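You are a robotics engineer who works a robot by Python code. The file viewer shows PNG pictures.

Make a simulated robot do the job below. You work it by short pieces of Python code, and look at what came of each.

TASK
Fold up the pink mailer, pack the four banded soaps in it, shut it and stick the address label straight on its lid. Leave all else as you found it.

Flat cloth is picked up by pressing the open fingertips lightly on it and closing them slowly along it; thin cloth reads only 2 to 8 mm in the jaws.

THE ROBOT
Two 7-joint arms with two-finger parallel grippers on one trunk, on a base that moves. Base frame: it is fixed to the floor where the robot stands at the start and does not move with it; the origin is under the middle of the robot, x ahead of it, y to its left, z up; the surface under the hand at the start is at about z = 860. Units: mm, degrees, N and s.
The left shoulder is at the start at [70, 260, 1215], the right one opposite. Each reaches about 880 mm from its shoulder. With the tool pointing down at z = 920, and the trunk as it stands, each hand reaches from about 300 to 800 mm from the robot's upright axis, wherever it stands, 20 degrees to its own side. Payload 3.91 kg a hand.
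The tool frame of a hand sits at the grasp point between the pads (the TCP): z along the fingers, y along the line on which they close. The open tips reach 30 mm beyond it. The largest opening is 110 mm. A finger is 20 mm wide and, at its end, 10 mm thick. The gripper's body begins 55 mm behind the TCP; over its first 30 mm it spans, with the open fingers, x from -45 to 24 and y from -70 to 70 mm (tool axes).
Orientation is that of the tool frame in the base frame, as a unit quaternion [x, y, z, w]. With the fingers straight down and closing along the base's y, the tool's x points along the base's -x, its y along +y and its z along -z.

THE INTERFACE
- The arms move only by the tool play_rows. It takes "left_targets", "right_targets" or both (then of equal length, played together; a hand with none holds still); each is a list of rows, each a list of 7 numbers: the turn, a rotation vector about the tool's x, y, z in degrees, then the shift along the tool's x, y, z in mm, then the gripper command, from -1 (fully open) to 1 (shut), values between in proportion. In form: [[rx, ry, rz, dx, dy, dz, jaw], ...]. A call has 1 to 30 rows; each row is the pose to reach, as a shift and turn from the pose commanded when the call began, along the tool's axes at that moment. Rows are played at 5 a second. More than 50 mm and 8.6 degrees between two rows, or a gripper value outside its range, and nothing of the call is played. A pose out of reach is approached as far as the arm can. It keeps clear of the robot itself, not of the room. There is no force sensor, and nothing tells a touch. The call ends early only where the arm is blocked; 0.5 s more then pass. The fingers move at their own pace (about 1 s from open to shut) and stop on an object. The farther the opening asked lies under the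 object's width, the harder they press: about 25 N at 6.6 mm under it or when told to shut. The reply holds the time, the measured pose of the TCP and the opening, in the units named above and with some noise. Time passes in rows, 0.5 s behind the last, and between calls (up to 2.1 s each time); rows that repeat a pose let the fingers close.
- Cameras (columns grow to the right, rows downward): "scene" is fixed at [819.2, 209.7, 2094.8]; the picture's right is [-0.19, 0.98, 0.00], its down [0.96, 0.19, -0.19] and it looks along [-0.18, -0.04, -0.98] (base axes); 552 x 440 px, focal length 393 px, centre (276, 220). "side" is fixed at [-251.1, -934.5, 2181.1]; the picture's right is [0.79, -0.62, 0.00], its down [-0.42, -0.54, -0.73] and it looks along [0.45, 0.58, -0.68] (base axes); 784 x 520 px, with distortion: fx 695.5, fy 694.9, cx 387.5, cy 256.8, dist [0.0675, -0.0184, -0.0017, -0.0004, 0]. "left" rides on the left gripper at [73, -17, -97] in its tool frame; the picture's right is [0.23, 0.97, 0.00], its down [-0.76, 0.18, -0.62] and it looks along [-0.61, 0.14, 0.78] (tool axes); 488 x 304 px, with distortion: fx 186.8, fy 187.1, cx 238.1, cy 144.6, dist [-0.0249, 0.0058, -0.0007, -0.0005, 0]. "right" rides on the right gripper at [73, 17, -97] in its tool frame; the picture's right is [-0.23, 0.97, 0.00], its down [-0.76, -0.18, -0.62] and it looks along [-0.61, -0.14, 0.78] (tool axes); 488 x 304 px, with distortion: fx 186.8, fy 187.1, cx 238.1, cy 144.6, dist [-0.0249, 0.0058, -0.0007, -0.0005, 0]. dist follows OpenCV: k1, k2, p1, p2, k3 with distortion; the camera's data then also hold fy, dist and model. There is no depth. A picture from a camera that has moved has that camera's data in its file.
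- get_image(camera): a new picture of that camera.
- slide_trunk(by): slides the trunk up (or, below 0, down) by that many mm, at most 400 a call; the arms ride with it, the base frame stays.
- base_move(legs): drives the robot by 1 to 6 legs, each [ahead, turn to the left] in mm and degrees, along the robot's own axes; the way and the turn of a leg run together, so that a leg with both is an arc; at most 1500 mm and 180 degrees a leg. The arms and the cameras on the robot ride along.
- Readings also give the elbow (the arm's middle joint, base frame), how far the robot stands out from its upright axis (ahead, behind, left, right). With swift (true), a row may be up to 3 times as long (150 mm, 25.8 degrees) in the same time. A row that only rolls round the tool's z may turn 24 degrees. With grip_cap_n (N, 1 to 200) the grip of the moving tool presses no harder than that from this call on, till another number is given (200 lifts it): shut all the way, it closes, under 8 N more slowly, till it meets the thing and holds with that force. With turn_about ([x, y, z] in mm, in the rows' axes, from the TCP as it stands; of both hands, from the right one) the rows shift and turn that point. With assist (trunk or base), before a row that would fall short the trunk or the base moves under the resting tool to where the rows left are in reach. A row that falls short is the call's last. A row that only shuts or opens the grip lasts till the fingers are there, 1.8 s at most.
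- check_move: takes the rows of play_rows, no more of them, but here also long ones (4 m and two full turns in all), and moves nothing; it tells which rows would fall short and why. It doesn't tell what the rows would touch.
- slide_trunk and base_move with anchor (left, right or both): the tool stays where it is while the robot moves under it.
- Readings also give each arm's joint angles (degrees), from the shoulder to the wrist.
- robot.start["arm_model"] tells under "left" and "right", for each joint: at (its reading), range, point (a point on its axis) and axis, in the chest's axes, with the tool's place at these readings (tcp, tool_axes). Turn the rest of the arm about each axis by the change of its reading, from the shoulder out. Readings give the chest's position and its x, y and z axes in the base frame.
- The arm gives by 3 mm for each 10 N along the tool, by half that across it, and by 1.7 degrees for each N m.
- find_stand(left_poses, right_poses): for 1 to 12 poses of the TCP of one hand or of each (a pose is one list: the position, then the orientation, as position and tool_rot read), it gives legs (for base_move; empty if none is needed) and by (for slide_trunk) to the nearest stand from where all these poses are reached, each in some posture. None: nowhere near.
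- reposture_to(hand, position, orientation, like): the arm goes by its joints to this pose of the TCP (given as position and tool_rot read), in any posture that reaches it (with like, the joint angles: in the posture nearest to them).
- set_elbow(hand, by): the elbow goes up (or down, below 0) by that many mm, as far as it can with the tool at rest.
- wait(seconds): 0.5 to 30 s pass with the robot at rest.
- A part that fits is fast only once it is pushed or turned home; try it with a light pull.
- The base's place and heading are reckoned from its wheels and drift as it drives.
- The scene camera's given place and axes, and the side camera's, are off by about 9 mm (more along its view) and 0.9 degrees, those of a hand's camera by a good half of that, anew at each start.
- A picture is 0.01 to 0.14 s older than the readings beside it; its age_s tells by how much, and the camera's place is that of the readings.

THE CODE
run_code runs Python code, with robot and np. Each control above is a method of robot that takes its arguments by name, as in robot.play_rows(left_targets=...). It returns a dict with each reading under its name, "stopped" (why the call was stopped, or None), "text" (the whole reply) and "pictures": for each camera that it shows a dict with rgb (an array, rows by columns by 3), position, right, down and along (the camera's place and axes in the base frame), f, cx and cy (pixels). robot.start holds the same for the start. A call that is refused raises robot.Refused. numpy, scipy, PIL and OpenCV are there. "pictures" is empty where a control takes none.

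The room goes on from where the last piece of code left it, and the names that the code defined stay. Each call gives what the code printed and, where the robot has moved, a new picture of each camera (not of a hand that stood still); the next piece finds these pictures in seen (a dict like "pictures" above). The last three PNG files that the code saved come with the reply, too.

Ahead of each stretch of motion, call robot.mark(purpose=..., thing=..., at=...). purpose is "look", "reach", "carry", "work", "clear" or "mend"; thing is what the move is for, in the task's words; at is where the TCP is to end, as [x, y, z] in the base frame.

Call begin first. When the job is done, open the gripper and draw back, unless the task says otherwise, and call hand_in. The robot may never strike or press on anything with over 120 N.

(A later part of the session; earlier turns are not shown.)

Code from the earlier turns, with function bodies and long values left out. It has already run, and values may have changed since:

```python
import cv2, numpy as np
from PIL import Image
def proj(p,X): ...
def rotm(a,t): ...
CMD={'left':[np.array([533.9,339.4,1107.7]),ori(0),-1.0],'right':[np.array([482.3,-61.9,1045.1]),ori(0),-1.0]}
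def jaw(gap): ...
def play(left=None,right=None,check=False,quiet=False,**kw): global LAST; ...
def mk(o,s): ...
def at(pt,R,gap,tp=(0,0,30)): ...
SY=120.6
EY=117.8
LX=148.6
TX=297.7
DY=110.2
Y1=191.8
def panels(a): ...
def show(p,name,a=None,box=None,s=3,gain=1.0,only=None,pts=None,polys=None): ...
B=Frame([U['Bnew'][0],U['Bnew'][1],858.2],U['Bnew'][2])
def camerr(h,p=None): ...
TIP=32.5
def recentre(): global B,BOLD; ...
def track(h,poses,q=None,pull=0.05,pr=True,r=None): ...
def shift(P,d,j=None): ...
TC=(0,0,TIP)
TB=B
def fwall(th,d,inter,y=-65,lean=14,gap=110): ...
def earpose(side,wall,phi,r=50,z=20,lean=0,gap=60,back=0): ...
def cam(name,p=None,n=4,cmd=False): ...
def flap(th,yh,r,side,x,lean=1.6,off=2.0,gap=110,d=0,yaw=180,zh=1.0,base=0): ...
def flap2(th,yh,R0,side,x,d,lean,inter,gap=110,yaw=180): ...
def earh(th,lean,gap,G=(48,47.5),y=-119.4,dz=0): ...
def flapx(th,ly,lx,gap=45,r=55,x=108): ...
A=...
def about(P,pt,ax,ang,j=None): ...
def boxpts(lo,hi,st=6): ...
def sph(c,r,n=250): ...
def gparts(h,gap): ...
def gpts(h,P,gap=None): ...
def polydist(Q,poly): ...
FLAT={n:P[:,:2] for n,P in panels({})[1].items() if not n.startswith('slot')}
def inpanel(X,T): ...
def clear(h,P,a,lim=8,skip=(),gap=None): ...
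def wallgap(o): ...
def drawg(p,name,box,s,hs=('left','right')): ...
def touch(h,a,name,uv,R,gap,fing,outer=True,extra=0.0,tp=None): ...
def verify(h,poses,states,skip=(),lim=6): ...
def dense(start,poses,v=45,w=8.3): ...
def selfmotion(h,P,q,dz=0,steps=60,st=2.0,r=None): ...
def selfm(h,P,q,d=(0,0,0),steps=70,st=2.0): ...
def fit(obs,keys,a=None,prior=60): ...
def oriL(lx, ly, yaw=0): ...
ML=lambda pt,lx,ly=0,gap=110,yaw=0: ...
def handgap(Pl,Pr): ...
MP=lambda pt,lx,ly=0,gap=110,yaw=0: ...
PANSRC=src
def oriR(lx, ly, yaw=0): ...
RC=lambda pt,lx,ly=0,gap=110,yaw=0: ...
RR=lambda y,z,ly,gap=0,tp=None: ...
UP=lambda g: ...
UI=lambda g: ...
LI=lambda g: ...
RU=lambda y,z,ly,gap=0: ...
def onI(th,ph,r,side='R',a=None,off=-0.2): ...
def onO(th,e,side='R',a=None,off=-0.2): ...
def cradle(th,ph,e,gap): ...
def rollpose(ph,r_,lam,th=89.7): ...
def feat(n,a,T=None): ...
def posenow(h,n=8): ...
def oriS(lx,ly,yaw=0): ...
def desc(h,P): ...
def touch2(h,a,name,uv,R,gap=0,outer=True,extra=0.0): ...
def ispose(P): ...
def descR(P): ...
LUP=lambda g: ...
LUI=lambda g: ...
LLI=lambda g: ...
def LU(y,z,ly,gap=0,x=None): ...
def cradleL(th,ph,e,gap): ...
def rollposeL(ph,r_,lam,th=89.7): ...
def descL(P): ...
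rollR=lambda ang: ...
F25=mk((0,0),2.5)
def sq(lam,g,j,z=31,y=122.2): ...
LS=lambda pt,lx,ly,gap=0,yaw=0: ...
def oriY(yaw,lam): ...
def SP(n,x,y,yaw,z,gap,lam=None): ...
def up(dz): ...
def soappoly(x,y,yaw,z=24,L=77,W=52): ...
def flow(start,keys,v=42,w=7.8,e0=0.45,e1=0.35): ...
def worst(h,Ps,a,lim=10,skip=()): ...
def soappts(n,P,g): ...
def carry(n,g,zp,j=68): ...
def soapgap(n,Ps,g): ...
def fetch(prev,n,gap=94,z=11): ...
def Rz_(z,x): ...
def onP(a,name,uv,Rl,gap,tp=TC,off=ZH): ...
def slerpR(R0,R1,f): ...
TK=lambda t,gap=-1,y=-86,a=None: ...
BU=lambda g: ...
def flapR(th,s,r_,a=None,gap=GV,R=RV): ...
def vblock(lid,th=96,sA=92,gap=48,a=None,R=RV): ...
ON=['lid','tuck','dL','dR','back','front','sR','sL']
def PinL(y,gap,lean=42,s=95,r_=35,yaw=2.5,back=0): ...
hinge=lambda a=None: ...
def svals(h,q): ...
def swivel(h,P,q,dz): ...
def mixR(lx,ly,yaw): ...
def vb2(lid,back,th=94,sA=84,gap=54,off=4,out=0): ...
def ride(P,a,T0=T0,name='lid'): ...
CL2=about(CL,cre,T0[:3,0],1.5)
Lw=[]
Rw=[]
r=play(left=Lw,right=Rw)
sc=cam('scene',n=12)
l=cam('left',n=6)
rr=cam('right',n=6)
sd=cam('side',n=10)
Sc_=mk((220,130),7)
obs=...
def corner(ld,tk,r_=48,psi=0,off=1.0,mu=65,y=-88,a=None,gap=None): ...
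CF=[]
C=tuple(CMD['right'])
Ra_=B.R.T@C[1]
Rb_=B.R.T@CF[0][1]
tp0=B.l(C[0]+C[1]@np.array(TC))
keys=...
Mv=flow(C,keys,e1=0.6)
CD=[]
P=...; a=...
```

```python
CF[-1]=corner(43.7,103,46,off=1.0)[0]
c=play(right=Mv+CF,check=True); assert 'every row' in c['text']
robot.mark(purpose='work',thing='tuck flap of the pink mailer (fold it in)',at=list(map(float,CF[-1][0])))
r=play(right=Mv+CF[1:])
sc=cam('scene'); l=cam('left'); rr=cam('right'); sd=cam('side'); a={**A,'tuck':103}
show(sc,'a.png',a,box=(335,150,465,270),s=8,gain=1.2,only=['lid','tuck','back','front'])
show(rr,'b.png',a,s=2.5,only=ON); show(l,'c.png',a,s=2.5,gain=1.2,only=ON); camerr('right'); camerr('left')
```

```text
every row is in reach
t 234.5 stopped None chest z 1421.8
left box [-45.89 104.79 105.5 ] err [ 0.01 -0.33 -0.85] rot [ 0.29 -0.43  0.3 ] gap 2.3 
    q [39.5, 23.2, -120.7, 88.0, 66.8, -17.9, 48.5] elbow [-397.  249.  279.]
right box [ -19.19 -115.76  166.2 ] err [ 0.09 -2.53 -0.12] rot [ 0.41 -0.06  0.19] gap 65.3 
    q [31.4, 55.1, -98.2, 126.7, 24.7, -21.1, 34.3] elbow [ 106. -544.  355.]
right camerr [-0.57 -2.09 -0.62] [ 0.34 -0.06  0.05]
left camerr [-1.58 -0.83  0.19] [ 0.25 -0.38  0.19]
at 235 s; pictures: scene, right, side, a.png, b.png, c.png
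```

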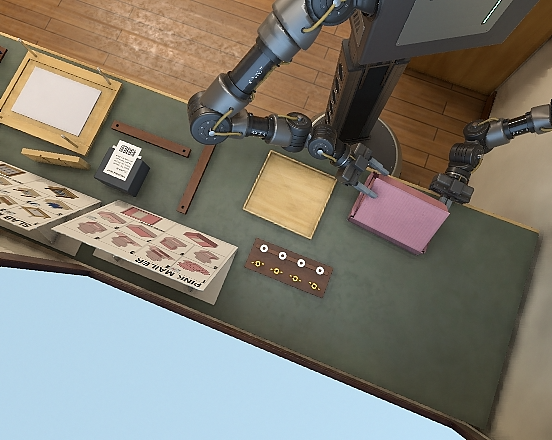

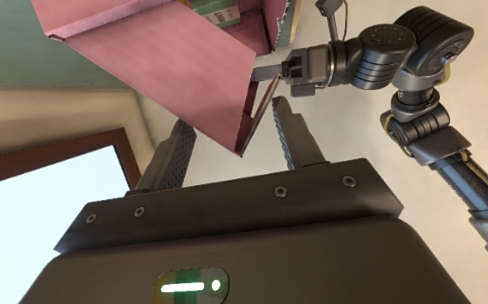

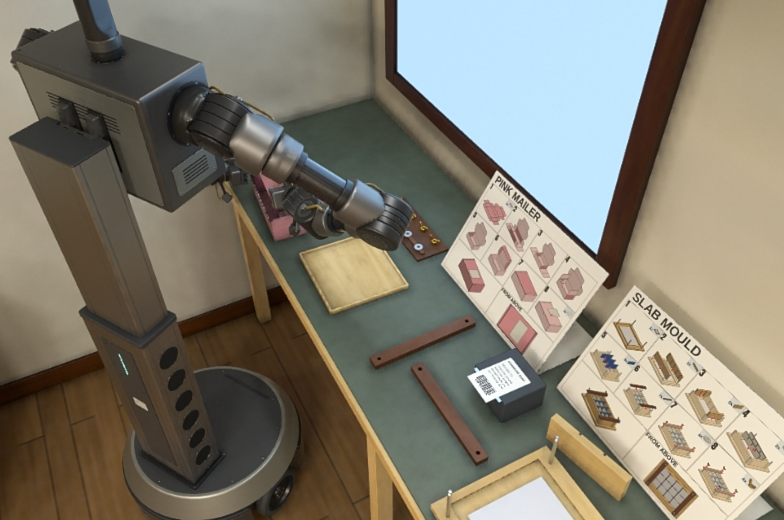

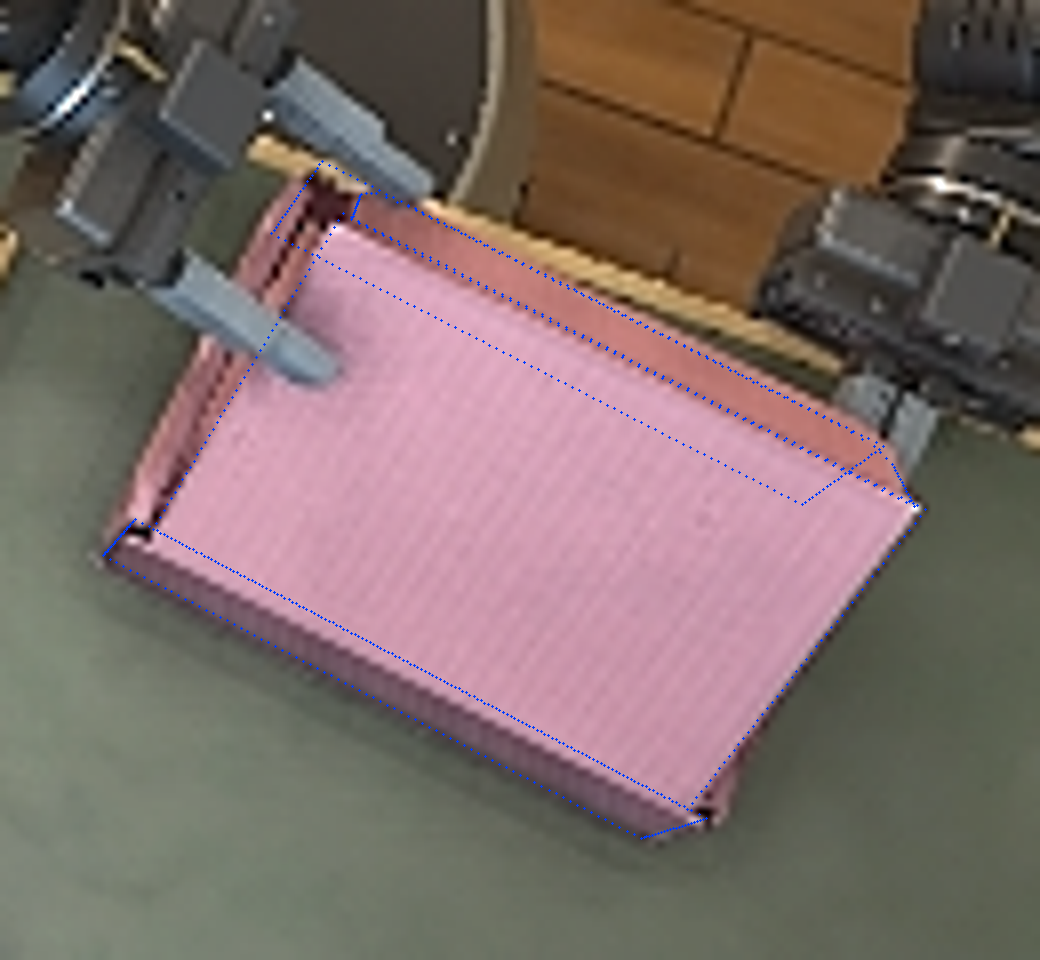

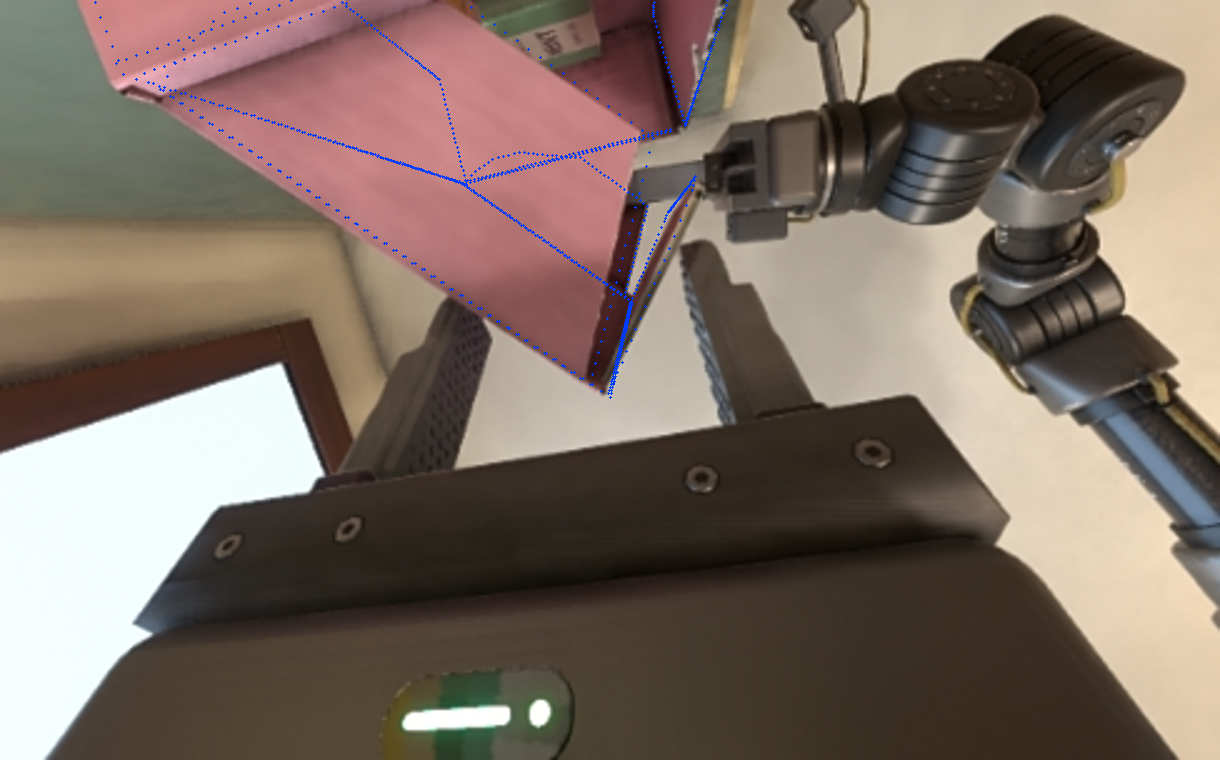

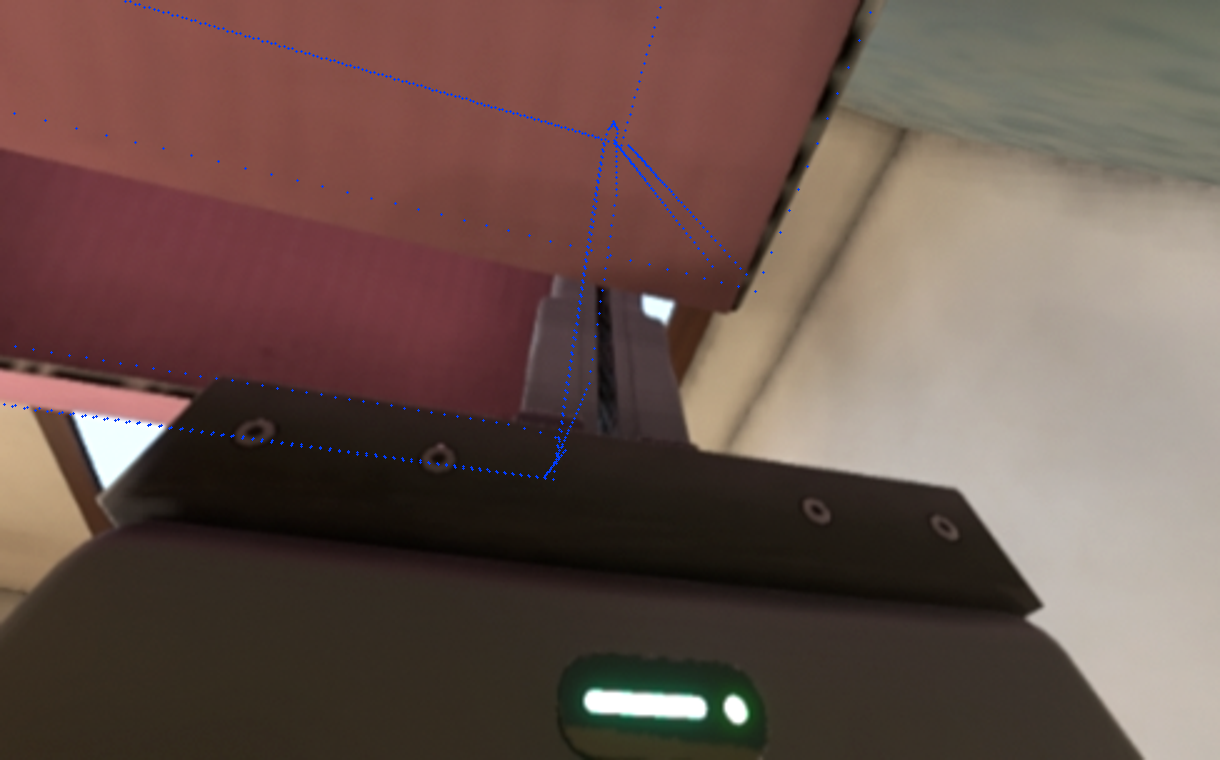

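```python
CL=tuple(CMD['left']); Rl0=B.R.T@CL[1]; tpL=B.l(CL[0]+CL[1]@np.array(TC)); aa={**A,'tuck':103,'dL':89}
Rl1=oriS(25,0,0)
Op=[shift(CL,(0,1.5,0),jaw(8)),shift(CL,(-2,3.5,0),jaw(18))]
keys=[at(tpL+(-30,6,0),Rl0,18,TC),at(tpL+(-62,14,2),slerpR(Rl0,Rl1,0.04),16,TC),at((-92,128,118),slerpR(Rl0,Rl1,0.25),8,TC),at((-82,138,146),slerpR(Rl0,Rl1,0.65),0,TC),at((-55,142,160),Rl1,0,TC)]
Lo=flow(Op[-1],keys,v=30); print(len(Lo),worst('left',dense(Op[-1],Lo,v=8,w=2),aa,14))
o=track('left',dense(CL,Op+Lo,v=15,w=3)); print(wallgap(o))
for x in o[::5]: print(np.round(x[0]),np.round(TB.l(B.w(x[2][3]))))
```

```text
11 {'f+/dL': 6, 'f-/tuck': 8, 'f-/dL': 5}
left maxerr 0.0 min margin [95. 47. 29. 20. 20. 61. 41.] end q [ 75.  26. -98. 115. -63. -36. 131.] elbow [-311.  340.  471.] max elbow y 359
[-12, 179, 249]
[  39.   24. -118.   89.   64.  -17.   48.] [-450.  211.  277.]
[  32.   33. -110.   98.   60.  -12.   41.] [-514.  233.  275.]
[  34.   41. -105.  113.   47.  -27.   37.] [-540.  269.  306.]
[  42.   44. -101.  122.   26.  -45.   48.] [-523.  296.  342.]
[  59.   41. -100.  124.  -19.  -54.   90.] [-456.  317.  402.]
[ 72.  30. -98. 119. -56. -43. 126.] [-370.  298.  454.]
at 235 s; pictures: none, as the robot has not moved
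```

```python
keys=[at(tpL+(-30,4,0),Rl0,18,TC),at(tpL+(-60,0,0),Rl0,16,TC),at(tpL+(-82,-8,3),Rl0,6,TC)]
Lo=flow(Op[-1],keys,v=28); print(len(Lo),worst('left',dense(Op[-1],Lo,v=8,w=2),aa,14))
o=track('left',dense(CL,Op+Lo,v=15,w=3)); print(wallgap(o))
Pg,_,g_,sA=corner(44.5,104,46,off=0); print(g_); Pg=(Pg[0],Pg[1],jaw(62))
robot.mark(purpose='clear',thing='left dust flap of the pink mailer',at=list(map(float,Lo[-1][0])))
r=play(left=[CL,CL]+Op+Lo,right=[Pg]); print(np.round(TB.l(r['left_elbow'])))
sc=cam('scene'); l=cam('left'); rr=cam('right'); sd=cam('side'); a={**A,'tuck':104,'lid':44.5,'dL':89}
show(sc,'a.png',a,box=(335,150,465,270),s=8,gain=1.2,only=['lid','tuck','back','front'])
show(rr,'b.png',a,s=2.5,only=ON); show(l,'c.png',a,s=2.5,gain=1.2,only=ON); camerr('right'); camerr('left')
```

```text
4 {'f+/dL': 6, 'f-/tuck': 8, 'f-/dL': 8}
left maxerr 0.0 min margin [ 91.  47.  29.  43.  20.  98. 124.] end q [  25.   34. -106.  101.   61.   -8.   35.] elbow [-504.  249.  261.] max elbow y 254
[85, 260, 280]
64.16381206104542
t 237.1 stopped None chest z 1423.2
left box [-130.66   97.74  108.2 ] err [-2.76  0.61 -1.15] rot [0.01 0.17 0.14] gap 6.4 
    q [31.2, 31.8, -118.0, 99.2, 69.6, -11.0, 37.8] elbow [-474.  259.  271.]
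right box [ -21.99 -114.25  164.6 ] err [-2.03 -1.03  0.53] rot [0.39 0.08 0.27] gap 62.9 
    q [31.2, 54.7, -98.2, 126.5, 24.7, -21.1, 34.2] elbow [ 105. -544.  354.]
[-515.  226.  271.]
right camerr [-2.01 -1.52  1.09] [0.39 0.06 0.21]
left camerr [-2.71 -0.44 -2.17] [0.04 0.22 0.27]
at 237 s; pictures: scene, left, side, a.png, b.png, c.png
```

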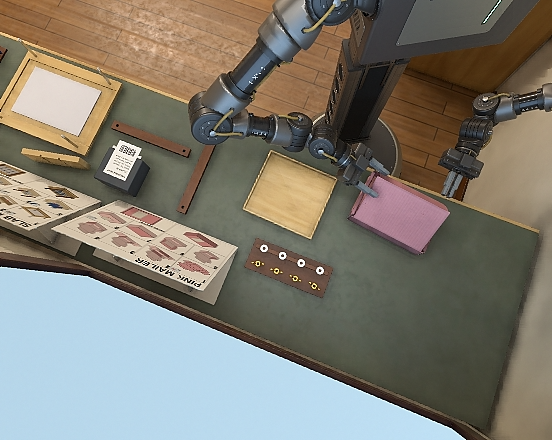

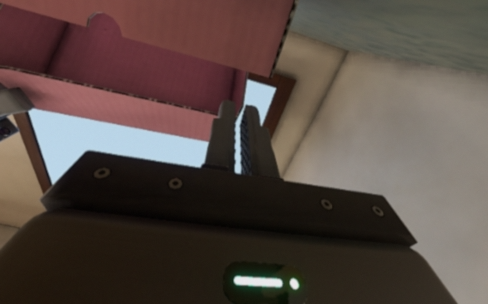

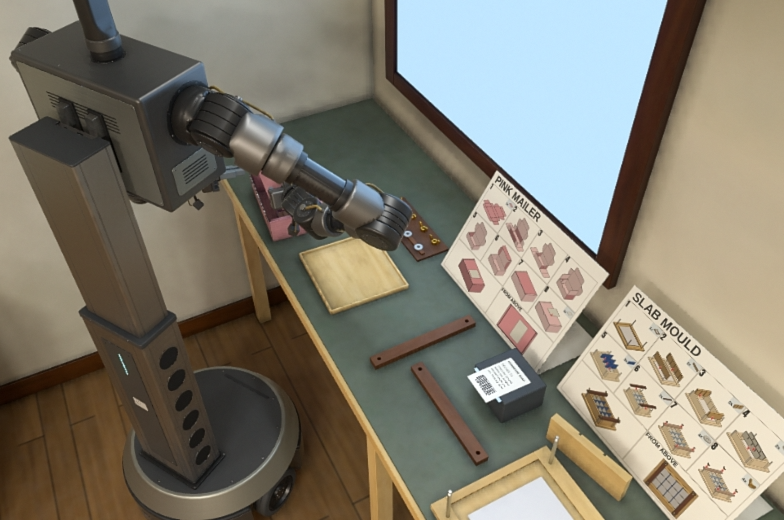

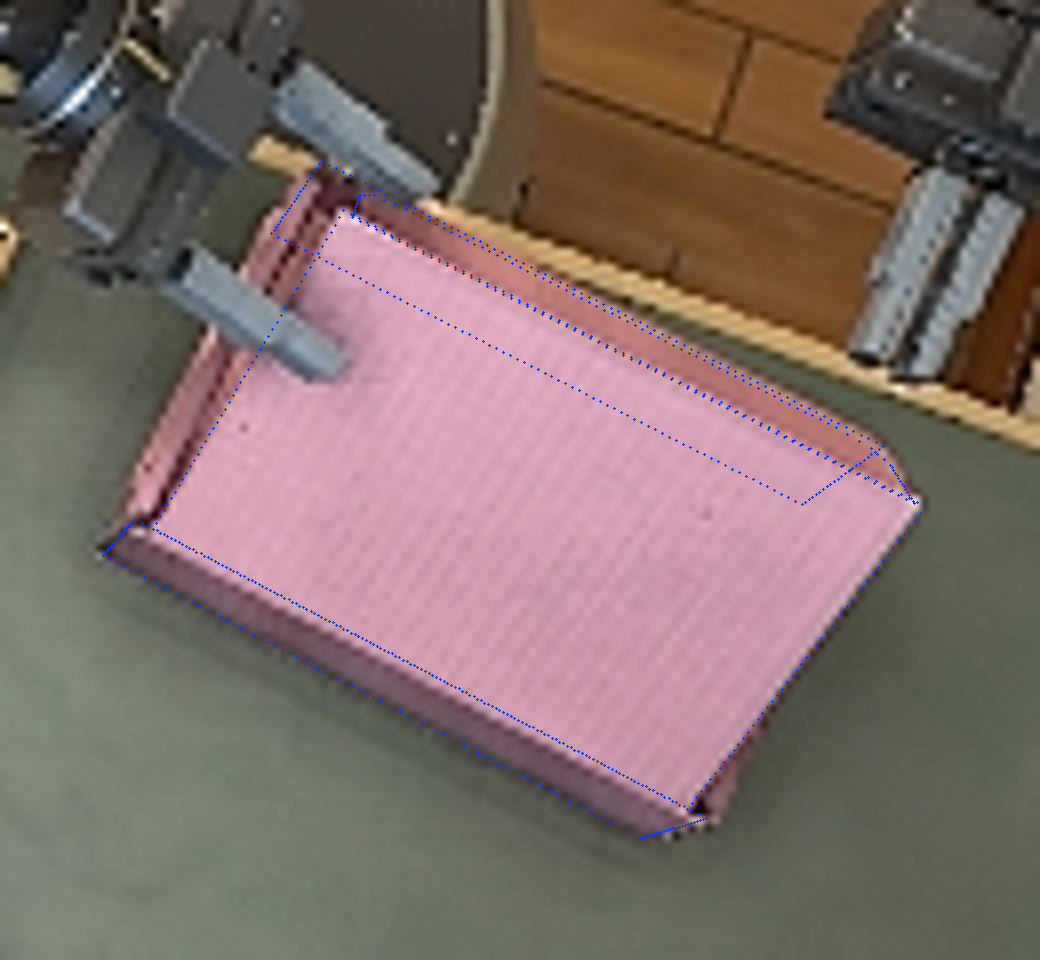

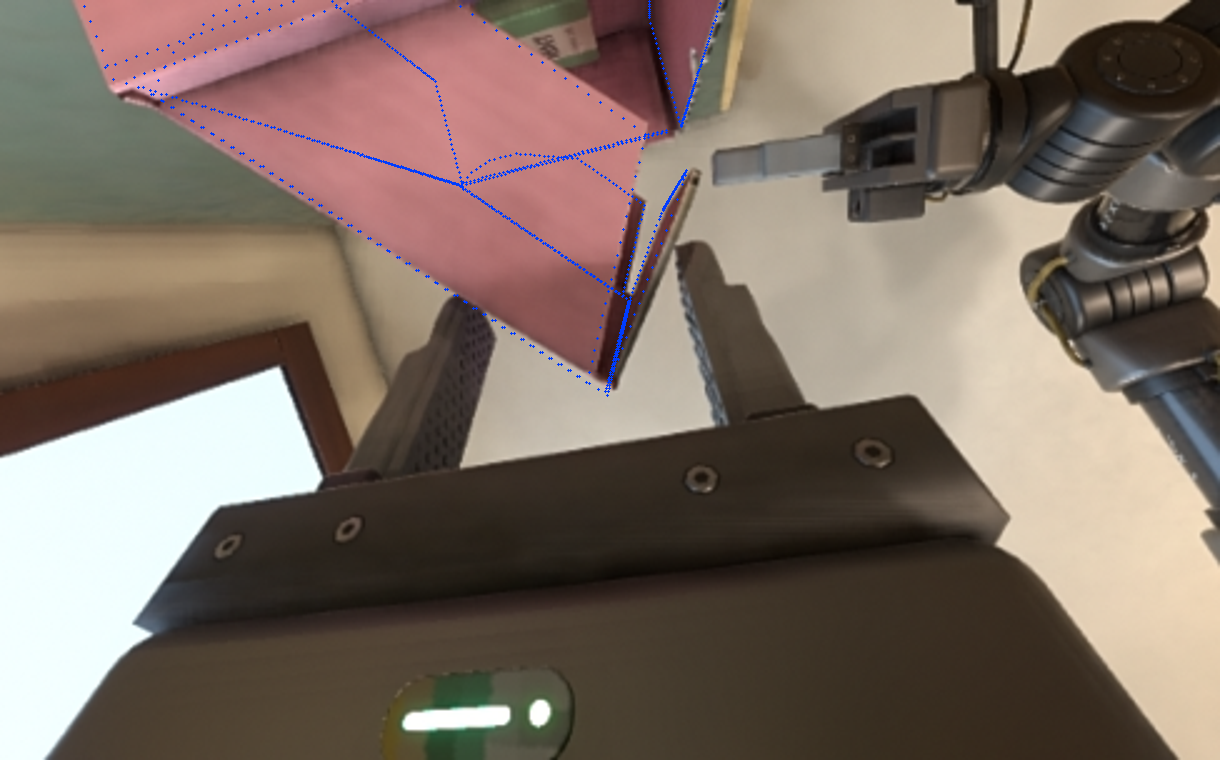

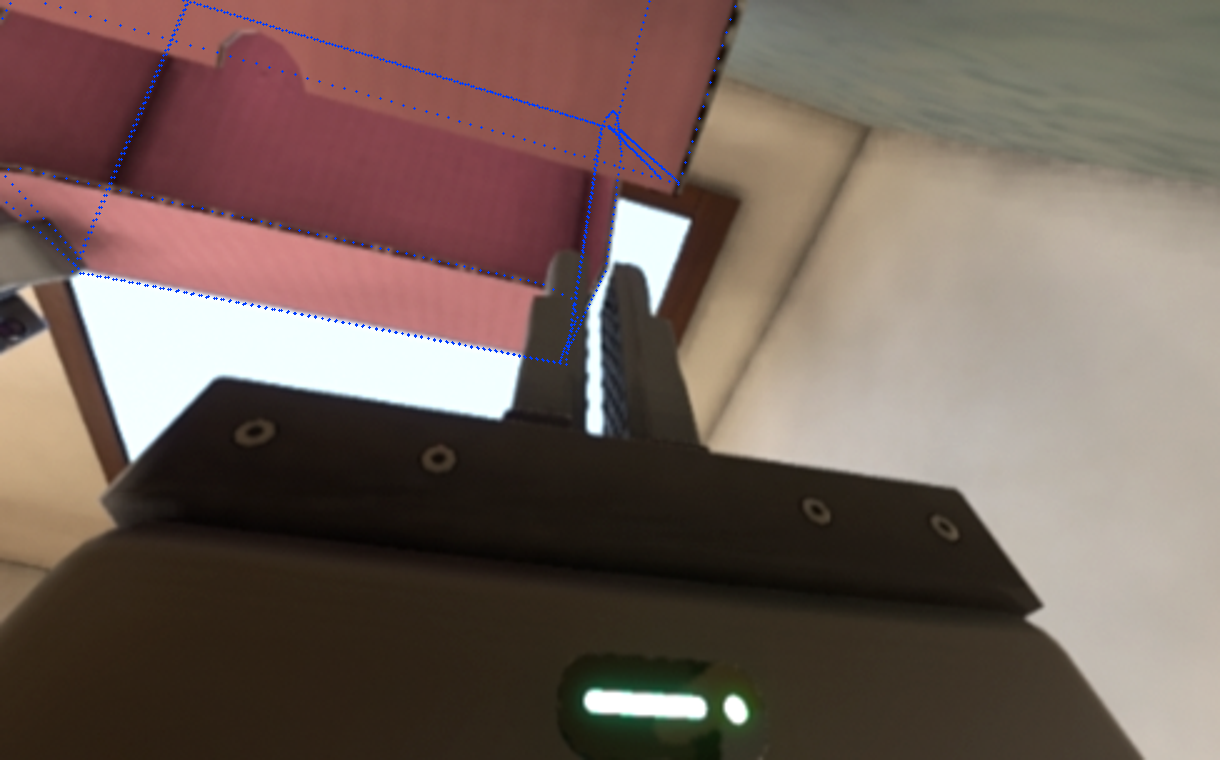

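```python
import inspect
A.update(lid=44.5,tuck=103,dL=89,dR=89)
print(desc('left',CMD['left'])); print(desc('right',CMD['right']))
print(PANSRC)
pl=cam('left'); pr_=cam('right'); ps=cam('scene'); pd=cam('side')
a=show(pl,None,A,s=2,only=['lid','tuck','front','dL','dR']); b=show(pr_,None,A,s=2,only=['lid','tuck','front','dL','dR','oR'])
Image.fromarray(np.vstack([a,b])).save('h.png')
c=proj(ps,np.array([[0,0,60.]]))[0]; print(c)
show(ps,'sc.png',None,box=(int(c[0]-70),int(c[1]-60),int(c[0]+70),int(c[1]+60)),s=7)
show(pd,'sd.png',None,s=1.6)
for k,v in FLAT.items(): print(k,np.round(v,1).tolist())
```

```text
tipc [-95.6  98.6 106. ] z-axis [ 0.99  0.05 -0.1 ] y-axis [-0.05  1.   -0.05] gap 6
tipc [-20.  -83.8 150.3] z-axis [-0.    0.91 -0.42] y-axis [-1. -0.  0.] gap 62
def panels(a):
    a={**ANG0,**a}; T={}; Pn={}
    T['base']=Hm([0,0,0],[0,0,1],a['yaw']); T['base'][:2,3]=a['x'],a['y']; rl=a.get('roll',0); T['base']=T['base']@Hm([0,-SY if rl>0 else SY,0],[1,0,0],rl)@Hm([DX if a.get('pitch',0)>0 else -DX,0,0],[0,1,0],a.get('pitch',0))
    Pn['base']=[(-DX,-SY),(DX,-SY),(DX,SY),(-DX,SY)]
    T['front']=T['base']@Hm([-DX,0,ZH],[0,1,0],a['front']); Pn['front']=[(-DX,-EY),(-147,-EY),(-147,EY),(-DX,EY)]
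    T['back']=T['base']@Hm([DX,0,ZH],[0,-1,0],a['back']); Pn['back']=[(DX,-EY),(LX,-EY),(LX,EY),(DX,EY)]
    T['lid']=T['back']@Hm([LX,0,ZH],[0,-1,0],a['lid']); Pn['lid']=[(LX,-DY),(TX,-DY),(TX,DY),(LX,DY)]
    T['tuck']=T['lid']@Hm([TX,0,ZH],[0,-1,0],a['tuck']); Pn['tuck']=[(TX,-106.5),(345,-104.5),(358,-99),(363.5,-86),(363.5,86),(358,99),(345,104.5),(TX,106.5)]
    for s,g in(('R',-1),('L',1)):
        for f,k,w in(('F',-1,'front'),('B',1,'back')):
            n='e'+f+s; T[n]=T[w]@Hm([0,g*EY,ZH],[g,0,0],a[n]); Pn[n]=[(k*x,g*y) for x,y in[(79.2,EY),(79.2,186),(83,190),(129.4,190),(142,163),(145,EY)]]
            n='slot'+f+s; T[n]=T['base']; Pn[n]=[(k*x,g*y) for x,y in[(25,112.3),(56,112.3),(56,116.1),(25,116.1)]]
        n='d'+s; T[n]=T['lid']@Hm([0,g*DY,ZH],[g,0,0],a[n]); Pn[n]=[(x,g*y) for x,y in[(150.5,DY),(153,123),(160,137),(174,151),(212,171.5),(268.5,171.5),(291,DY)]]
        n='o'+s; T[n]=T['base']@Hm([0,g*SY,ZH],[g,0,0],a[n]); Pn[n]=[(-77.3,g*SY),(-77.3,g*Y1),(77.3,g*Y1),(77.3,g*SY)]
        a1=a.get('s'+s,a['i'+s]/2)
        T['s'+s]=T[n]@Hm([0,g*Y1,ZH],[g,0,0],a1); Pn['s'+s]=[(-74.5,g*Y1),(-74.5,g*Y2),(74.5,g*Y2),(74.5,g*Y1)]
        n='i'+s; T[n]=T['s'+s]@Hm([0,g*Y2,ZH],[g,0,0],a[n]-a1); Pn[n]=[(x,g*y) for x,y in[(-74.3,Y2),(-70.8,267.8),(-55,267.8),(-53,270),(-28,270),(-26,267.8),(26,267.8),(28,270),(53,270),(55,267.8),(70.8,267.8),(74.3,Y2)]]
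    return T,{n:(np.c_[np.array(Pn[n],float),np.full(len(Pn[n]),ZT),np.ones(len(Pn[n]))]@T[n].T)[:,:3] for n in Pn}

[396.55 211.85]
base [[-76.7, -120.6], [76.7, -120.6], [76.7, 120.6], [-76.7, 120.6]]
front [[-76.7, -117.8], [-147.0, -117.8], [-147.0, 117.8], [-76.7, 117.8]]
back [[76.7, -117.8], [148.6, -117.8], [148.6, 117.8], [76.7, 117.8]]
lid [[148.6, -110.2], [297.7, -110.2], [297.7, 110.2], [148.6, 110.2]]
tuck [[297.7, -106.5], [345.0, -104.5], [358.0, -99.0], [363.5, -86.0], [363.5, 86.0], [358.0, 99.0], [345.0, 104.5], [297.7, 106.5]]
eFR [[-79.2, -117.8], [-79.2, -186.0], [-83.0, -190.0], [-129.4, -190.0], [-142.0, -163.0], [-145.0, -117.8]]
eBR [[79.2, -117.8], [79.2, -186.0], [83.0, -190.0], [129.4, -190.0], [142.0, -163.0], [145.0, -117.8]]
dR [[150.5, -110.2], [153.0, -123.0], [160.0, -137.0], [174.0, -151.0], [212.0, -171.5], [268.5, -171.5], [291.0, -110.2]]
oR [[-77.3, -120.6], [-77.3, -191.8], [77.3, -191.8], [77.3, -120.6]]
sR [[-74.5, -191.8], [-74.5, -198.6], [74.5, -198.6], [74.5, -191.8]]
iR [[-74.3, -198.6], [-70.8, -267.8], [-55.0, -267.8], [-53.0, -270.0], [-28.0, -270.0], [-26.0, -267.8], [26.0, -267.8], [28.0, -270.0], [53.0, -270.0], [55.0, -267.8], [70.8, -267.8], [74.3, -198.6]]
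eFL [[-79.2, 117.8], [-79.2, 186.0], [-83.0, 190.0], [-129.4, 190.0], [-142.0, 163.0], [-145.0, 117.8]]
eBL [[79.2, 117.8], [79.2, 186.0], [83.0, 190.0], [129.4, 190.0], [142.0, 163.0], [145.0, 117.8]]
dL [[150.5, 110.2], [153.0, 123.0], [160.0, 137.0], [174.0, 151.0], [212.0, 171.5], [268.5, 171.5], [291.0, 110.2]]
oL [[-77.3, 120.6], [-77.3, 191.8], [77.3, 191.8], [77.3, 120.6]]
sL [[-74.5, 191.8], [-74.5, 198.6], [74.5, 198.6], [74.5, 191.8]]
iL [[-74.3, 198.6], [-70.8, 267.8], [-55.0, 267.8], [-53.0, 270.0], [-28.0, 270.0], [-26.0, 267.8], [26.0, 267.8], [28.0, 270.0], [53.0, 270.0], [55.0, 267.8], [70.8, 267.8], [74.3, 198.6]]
at 237 s; pictures: h.png, sc.png, sd.png
```

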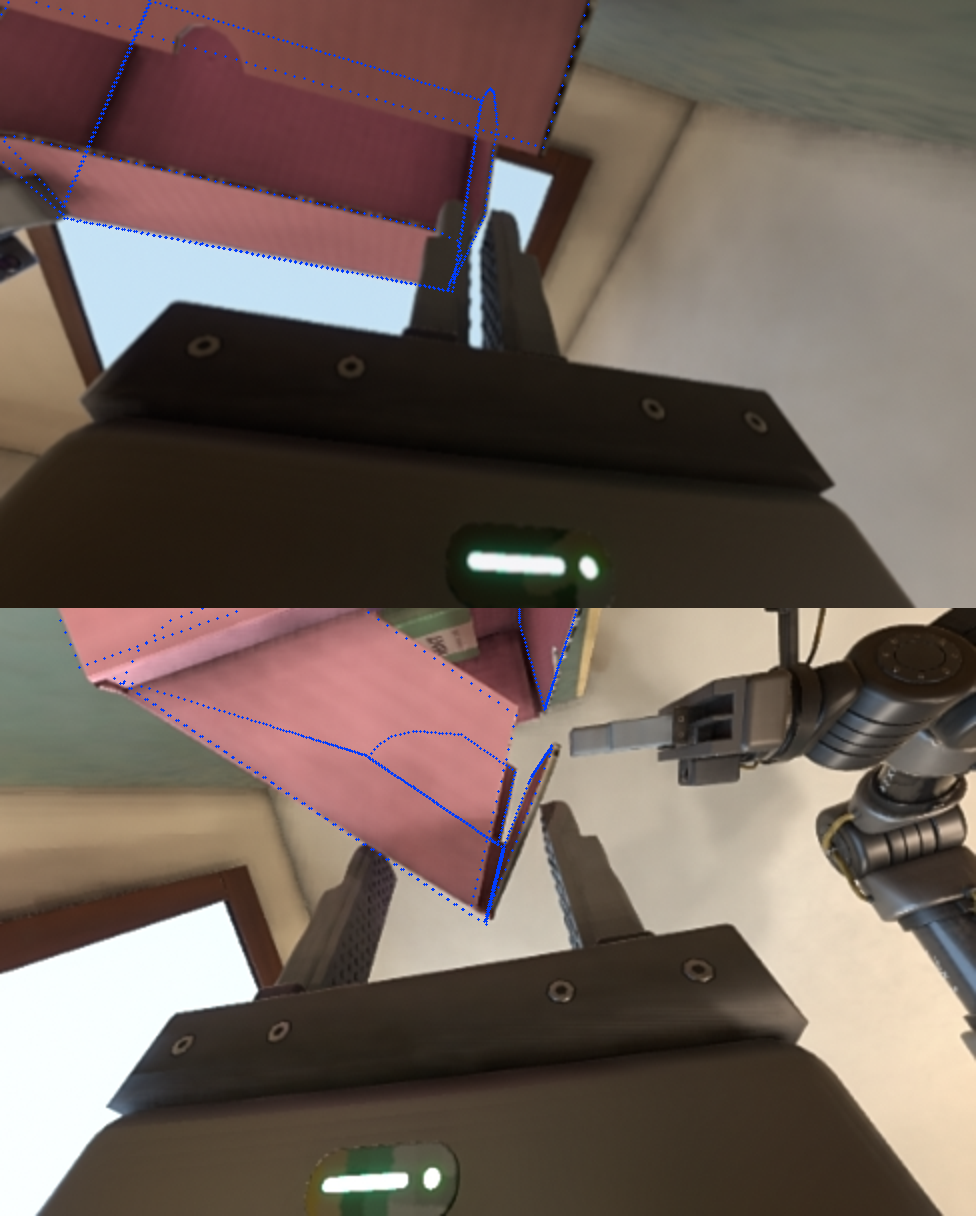

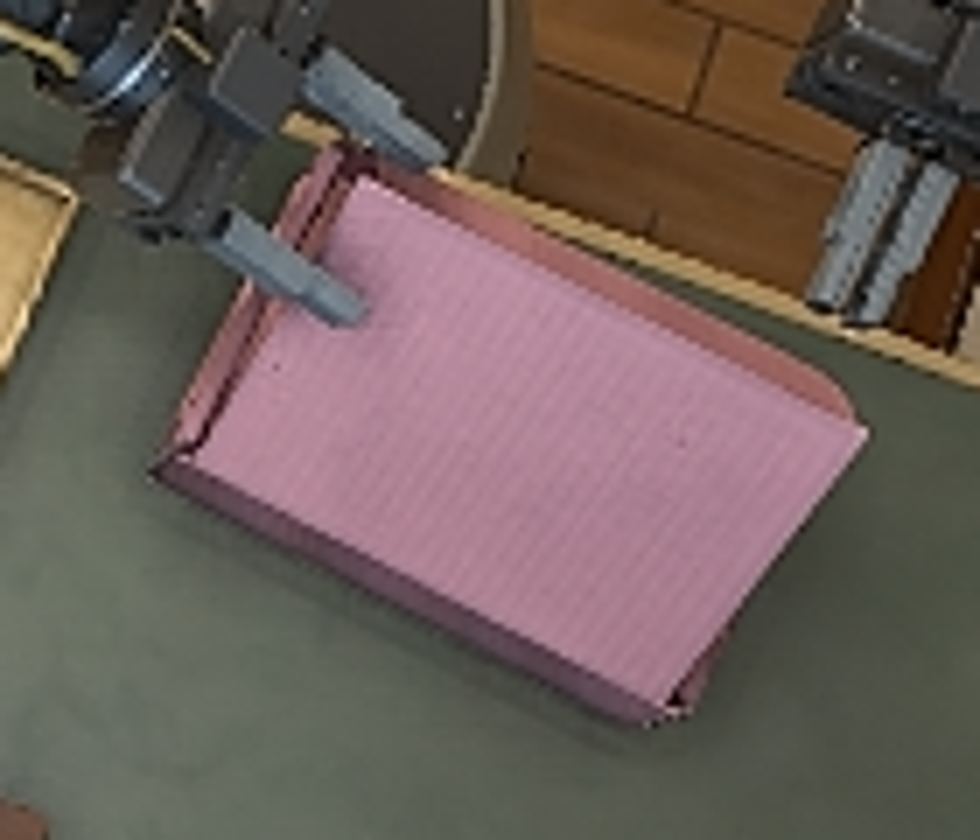

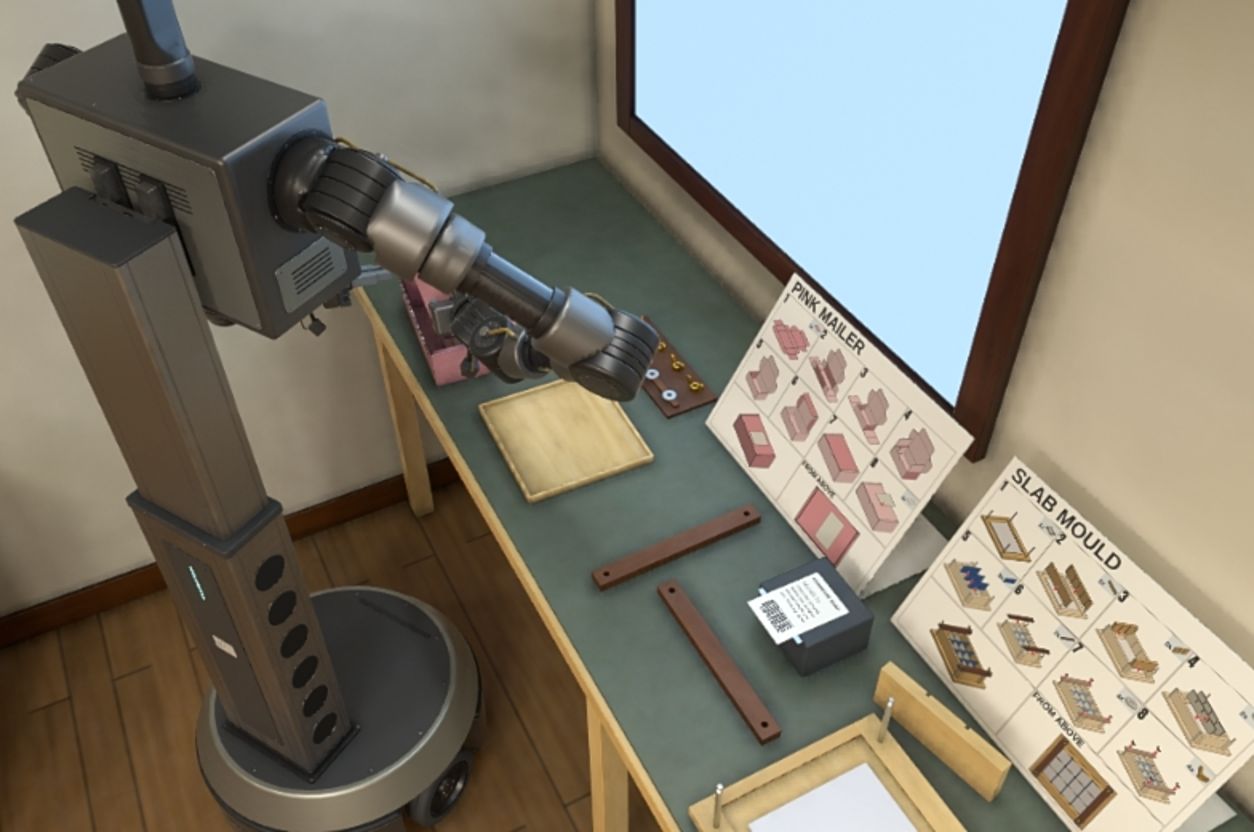

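```python
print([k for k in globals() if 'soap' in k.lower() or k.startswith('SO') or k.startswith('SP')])
keys=[]
for ld,psi in((50,5),(57,11),(63,16),(68,20),(72,23)):
    P,a,g,sA=corner(ld,103,46-(ld-43.7)*0.2,psi,off=0)
    tip=panels(a)[1]['tuck'][3]
    print(ld,'gap %.1f sA %.0f'%(g,sA),desc('right',P),'tip',np.round(tip,1),clear('right',P,a,lim=8))
    keys.append((P[0],P[1],CMD['right'][2]))
Ps=flow(CMD['right'],keys,v=14,w=4)
print(len(Ps)); o=track('right',Ps); print(handgap(CMD['left'],Ps[-1]))
show(pr_,'r.png',None,box=(150,0,330,110),s=6,gain=1.4)
```

```text
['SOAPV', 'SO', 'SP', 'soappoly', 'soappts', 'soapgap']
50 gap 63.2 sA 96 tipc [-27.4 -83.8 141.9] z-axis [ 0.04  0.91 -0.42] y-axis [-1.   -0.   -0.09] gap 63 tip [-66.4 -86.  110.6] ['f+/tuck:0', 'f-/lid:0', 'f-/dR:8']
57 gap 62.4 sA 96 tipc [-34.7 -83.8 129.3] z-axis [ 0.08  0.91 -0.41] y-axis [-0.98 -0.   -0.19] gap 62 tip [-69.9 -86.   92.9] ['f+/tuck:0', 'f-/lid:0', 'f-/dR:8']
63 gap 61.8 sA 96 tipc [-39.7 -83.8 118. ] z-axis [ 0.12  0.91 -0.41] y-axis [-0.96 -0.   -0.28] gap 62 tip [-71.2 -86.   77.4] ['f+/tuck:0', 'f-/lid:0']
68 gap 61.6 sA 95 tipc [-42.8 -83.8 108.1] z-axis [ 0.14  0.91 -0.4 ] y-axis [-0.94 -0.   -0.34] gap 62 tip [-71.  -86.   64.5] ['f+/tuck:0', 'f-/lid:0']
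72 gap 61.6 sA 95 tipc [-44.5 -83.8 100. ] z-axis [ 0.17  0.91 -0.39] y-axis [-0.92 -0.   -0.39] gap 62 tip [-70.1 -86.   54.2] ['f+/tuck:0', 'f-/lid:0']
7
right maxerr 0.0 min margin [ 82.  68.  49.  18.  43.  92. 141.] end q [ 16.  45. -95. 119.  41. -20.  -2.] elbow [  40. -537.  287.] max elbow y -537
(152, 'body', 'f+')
at 237 s; pictures: r.png
```

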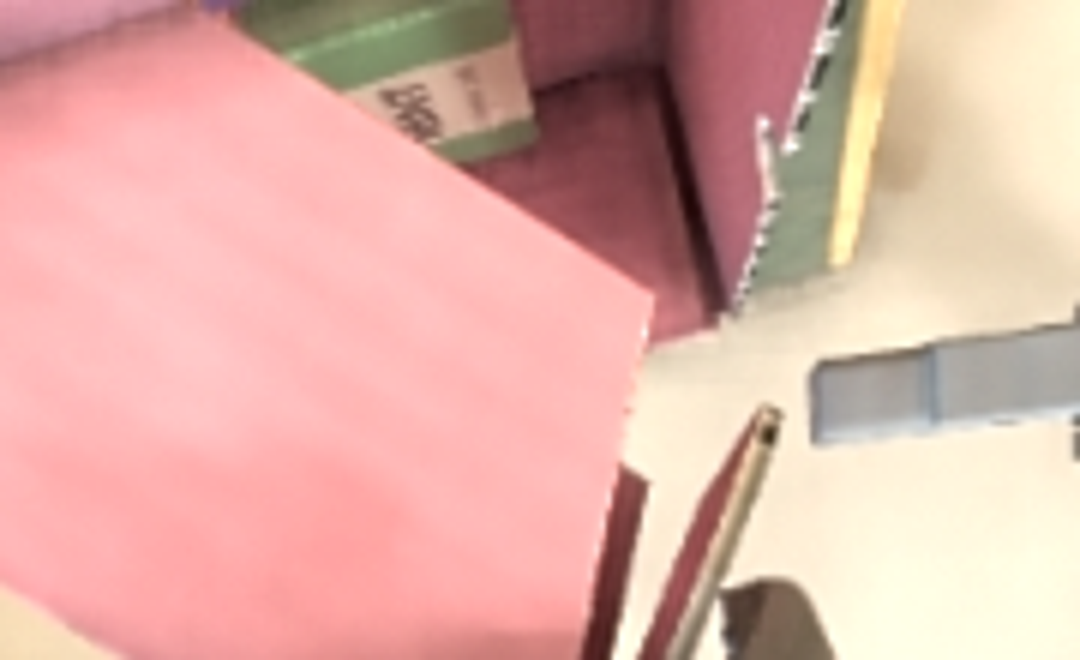

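```python
keys=[]
for ld,psi in((50,5),(57,11),(62,15)):
    P,a,g,sA=corner(ld,103,46-(ld-43.7)*0.2,psi,off=0); keys.append((P[0],P[1],CMD['right'][2]))
Ps=flow(CMD['right'],keys,v=12,w=4)
robot.mark(purpose='work',thing="mailer's lid",at=[float(x) for x in Ps[-1][0]])
play(right=Ps)
A.update(lid=62,tuck=103)
def look2(only=['lid','tuck','front','dL','dR'],a=None):
    global pl,pr_,ps,pd
    a=a or A
    pl=cam('left'); pr_=cam('right'); ps=cam('scene'); pd=cam('side')
    x=show(pl,None,a,s=2,only=only); b=show(pr_,None,a,s=2,only=only+['oR'])
    Image.fromarray(np.vstack([x,b])).save('h.png')
    c=proj(ps,np.array([[0,0,60.]]))[0]
    show(ps,'sc.png',a,box=(int(c[0]-70),int(c[1]-60),int(c[0]+70),int(c[1]+60)),s=7,only=['lid','front','oL','oR','back'])
look2()
```

```text
t 238.7 stopped None chest z 1422.5
left box [-130.5    97.89  108.1 ] err [-2.6   0.77 -1.25] rot [0.09 0.19 0.05] gap 6.4 
    q [31.3, 31.9, -118.0, 99.4, 69.6, -11.1, 37.7] elbow [-474.  257.  269.]
right box [ -43.69 -113.84  134.  ] err [-1.35 -0.61  0.9 ] rot [ 0.27 -0.04  0.28] gap 63.1 
    q [22.8, 48.6, -98.9, 123.4, 38.0, -22.6, 9.0] elbow [  71. -534.  313.]
at 239 s; pictures: scene, right, side, h.png, sc.png
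```

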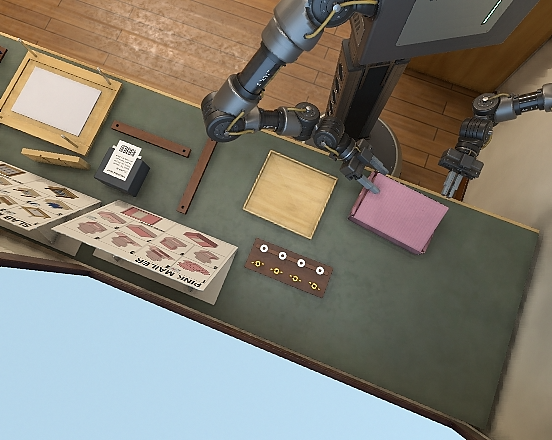

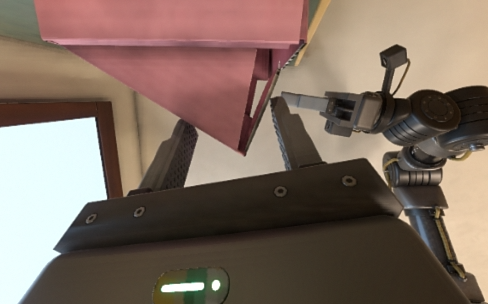

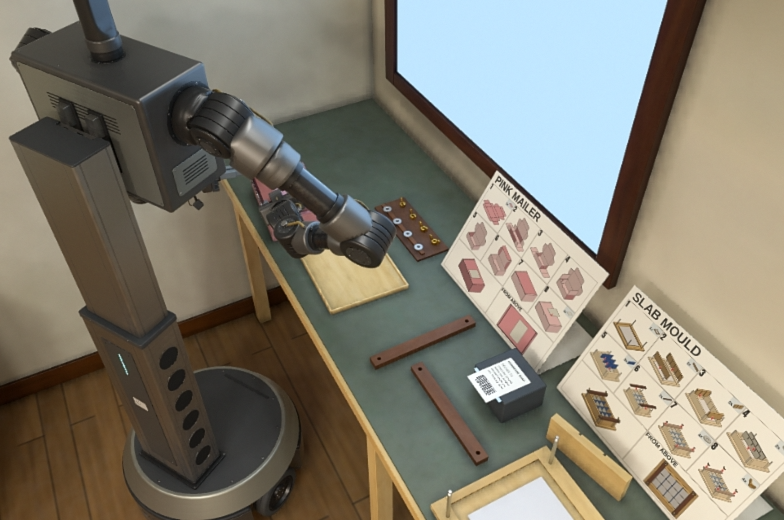

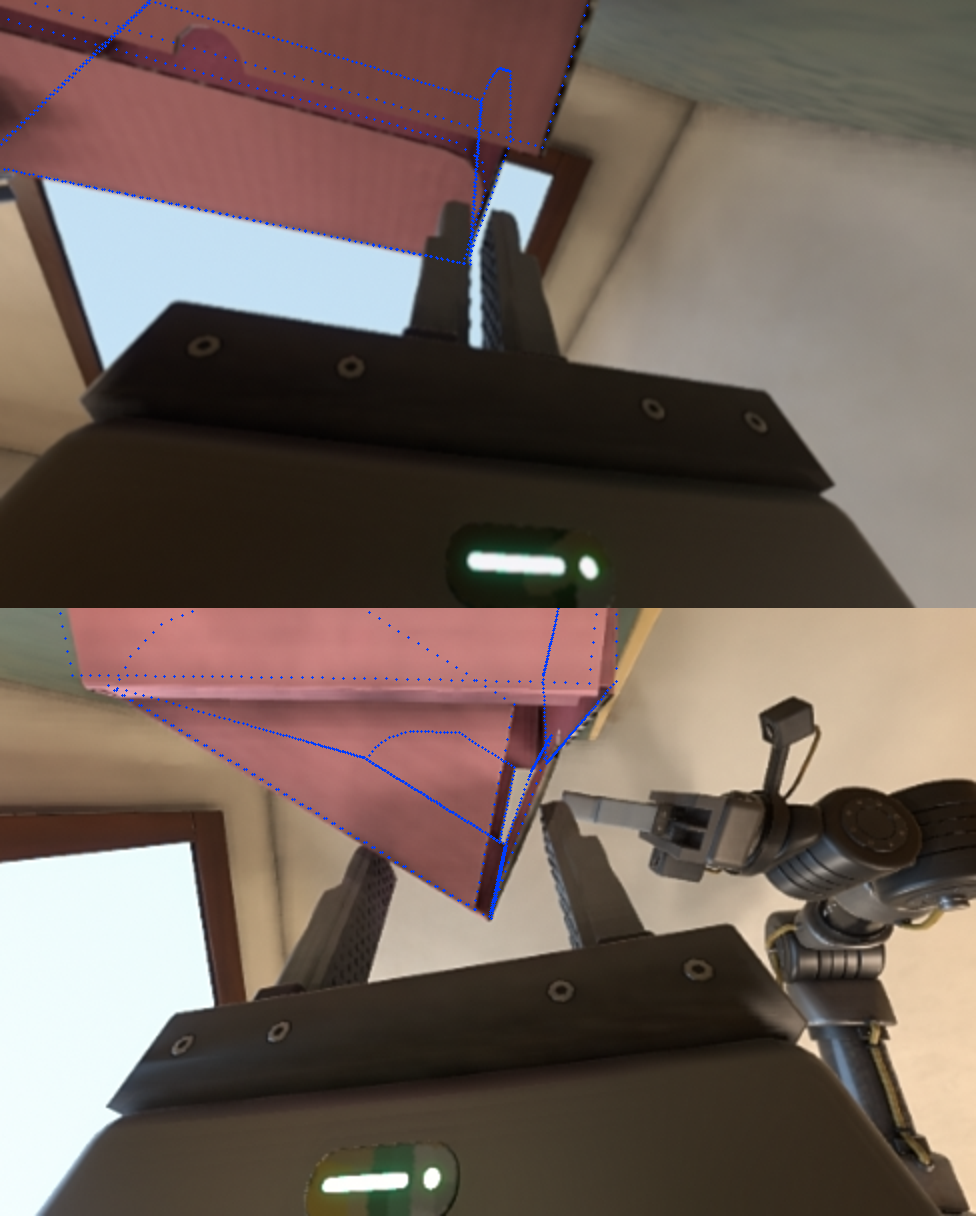

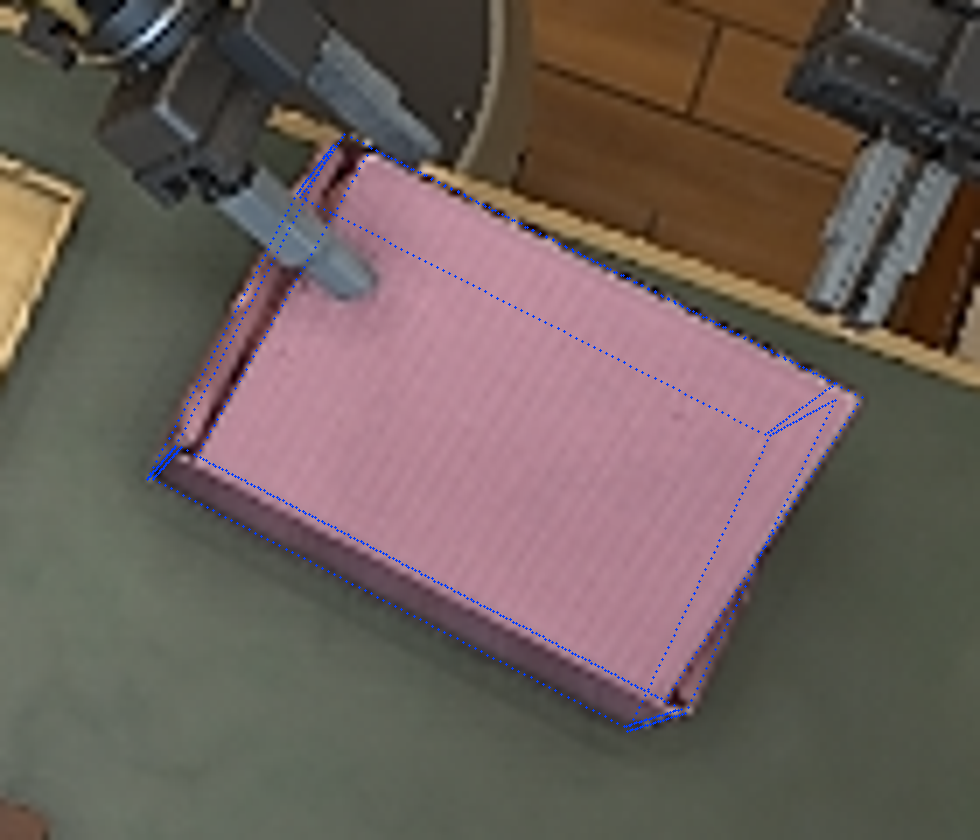

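```python
x=show(pr_,None,None,box=(235,10,325,120),s=7,gain=1.4); y=show(pr_,None,A,box=(235,10,325,120),s=7,gain=1.4,only=['tuck','front'])
Image.fromarray(np.hstack([x,y])).save('r.png')
x=show(pl,None,None,box=(0,0,300,140),s=4,gain=1.5); y=show(pl,None,A,box=(0,0,300,140),s=4,gain=1.5,only=['tuck','front'])
Image.fromarray(np.vstack([x,y])).save('l.png')
```

```text
at 239 s; pictures: r.png, l.png
```

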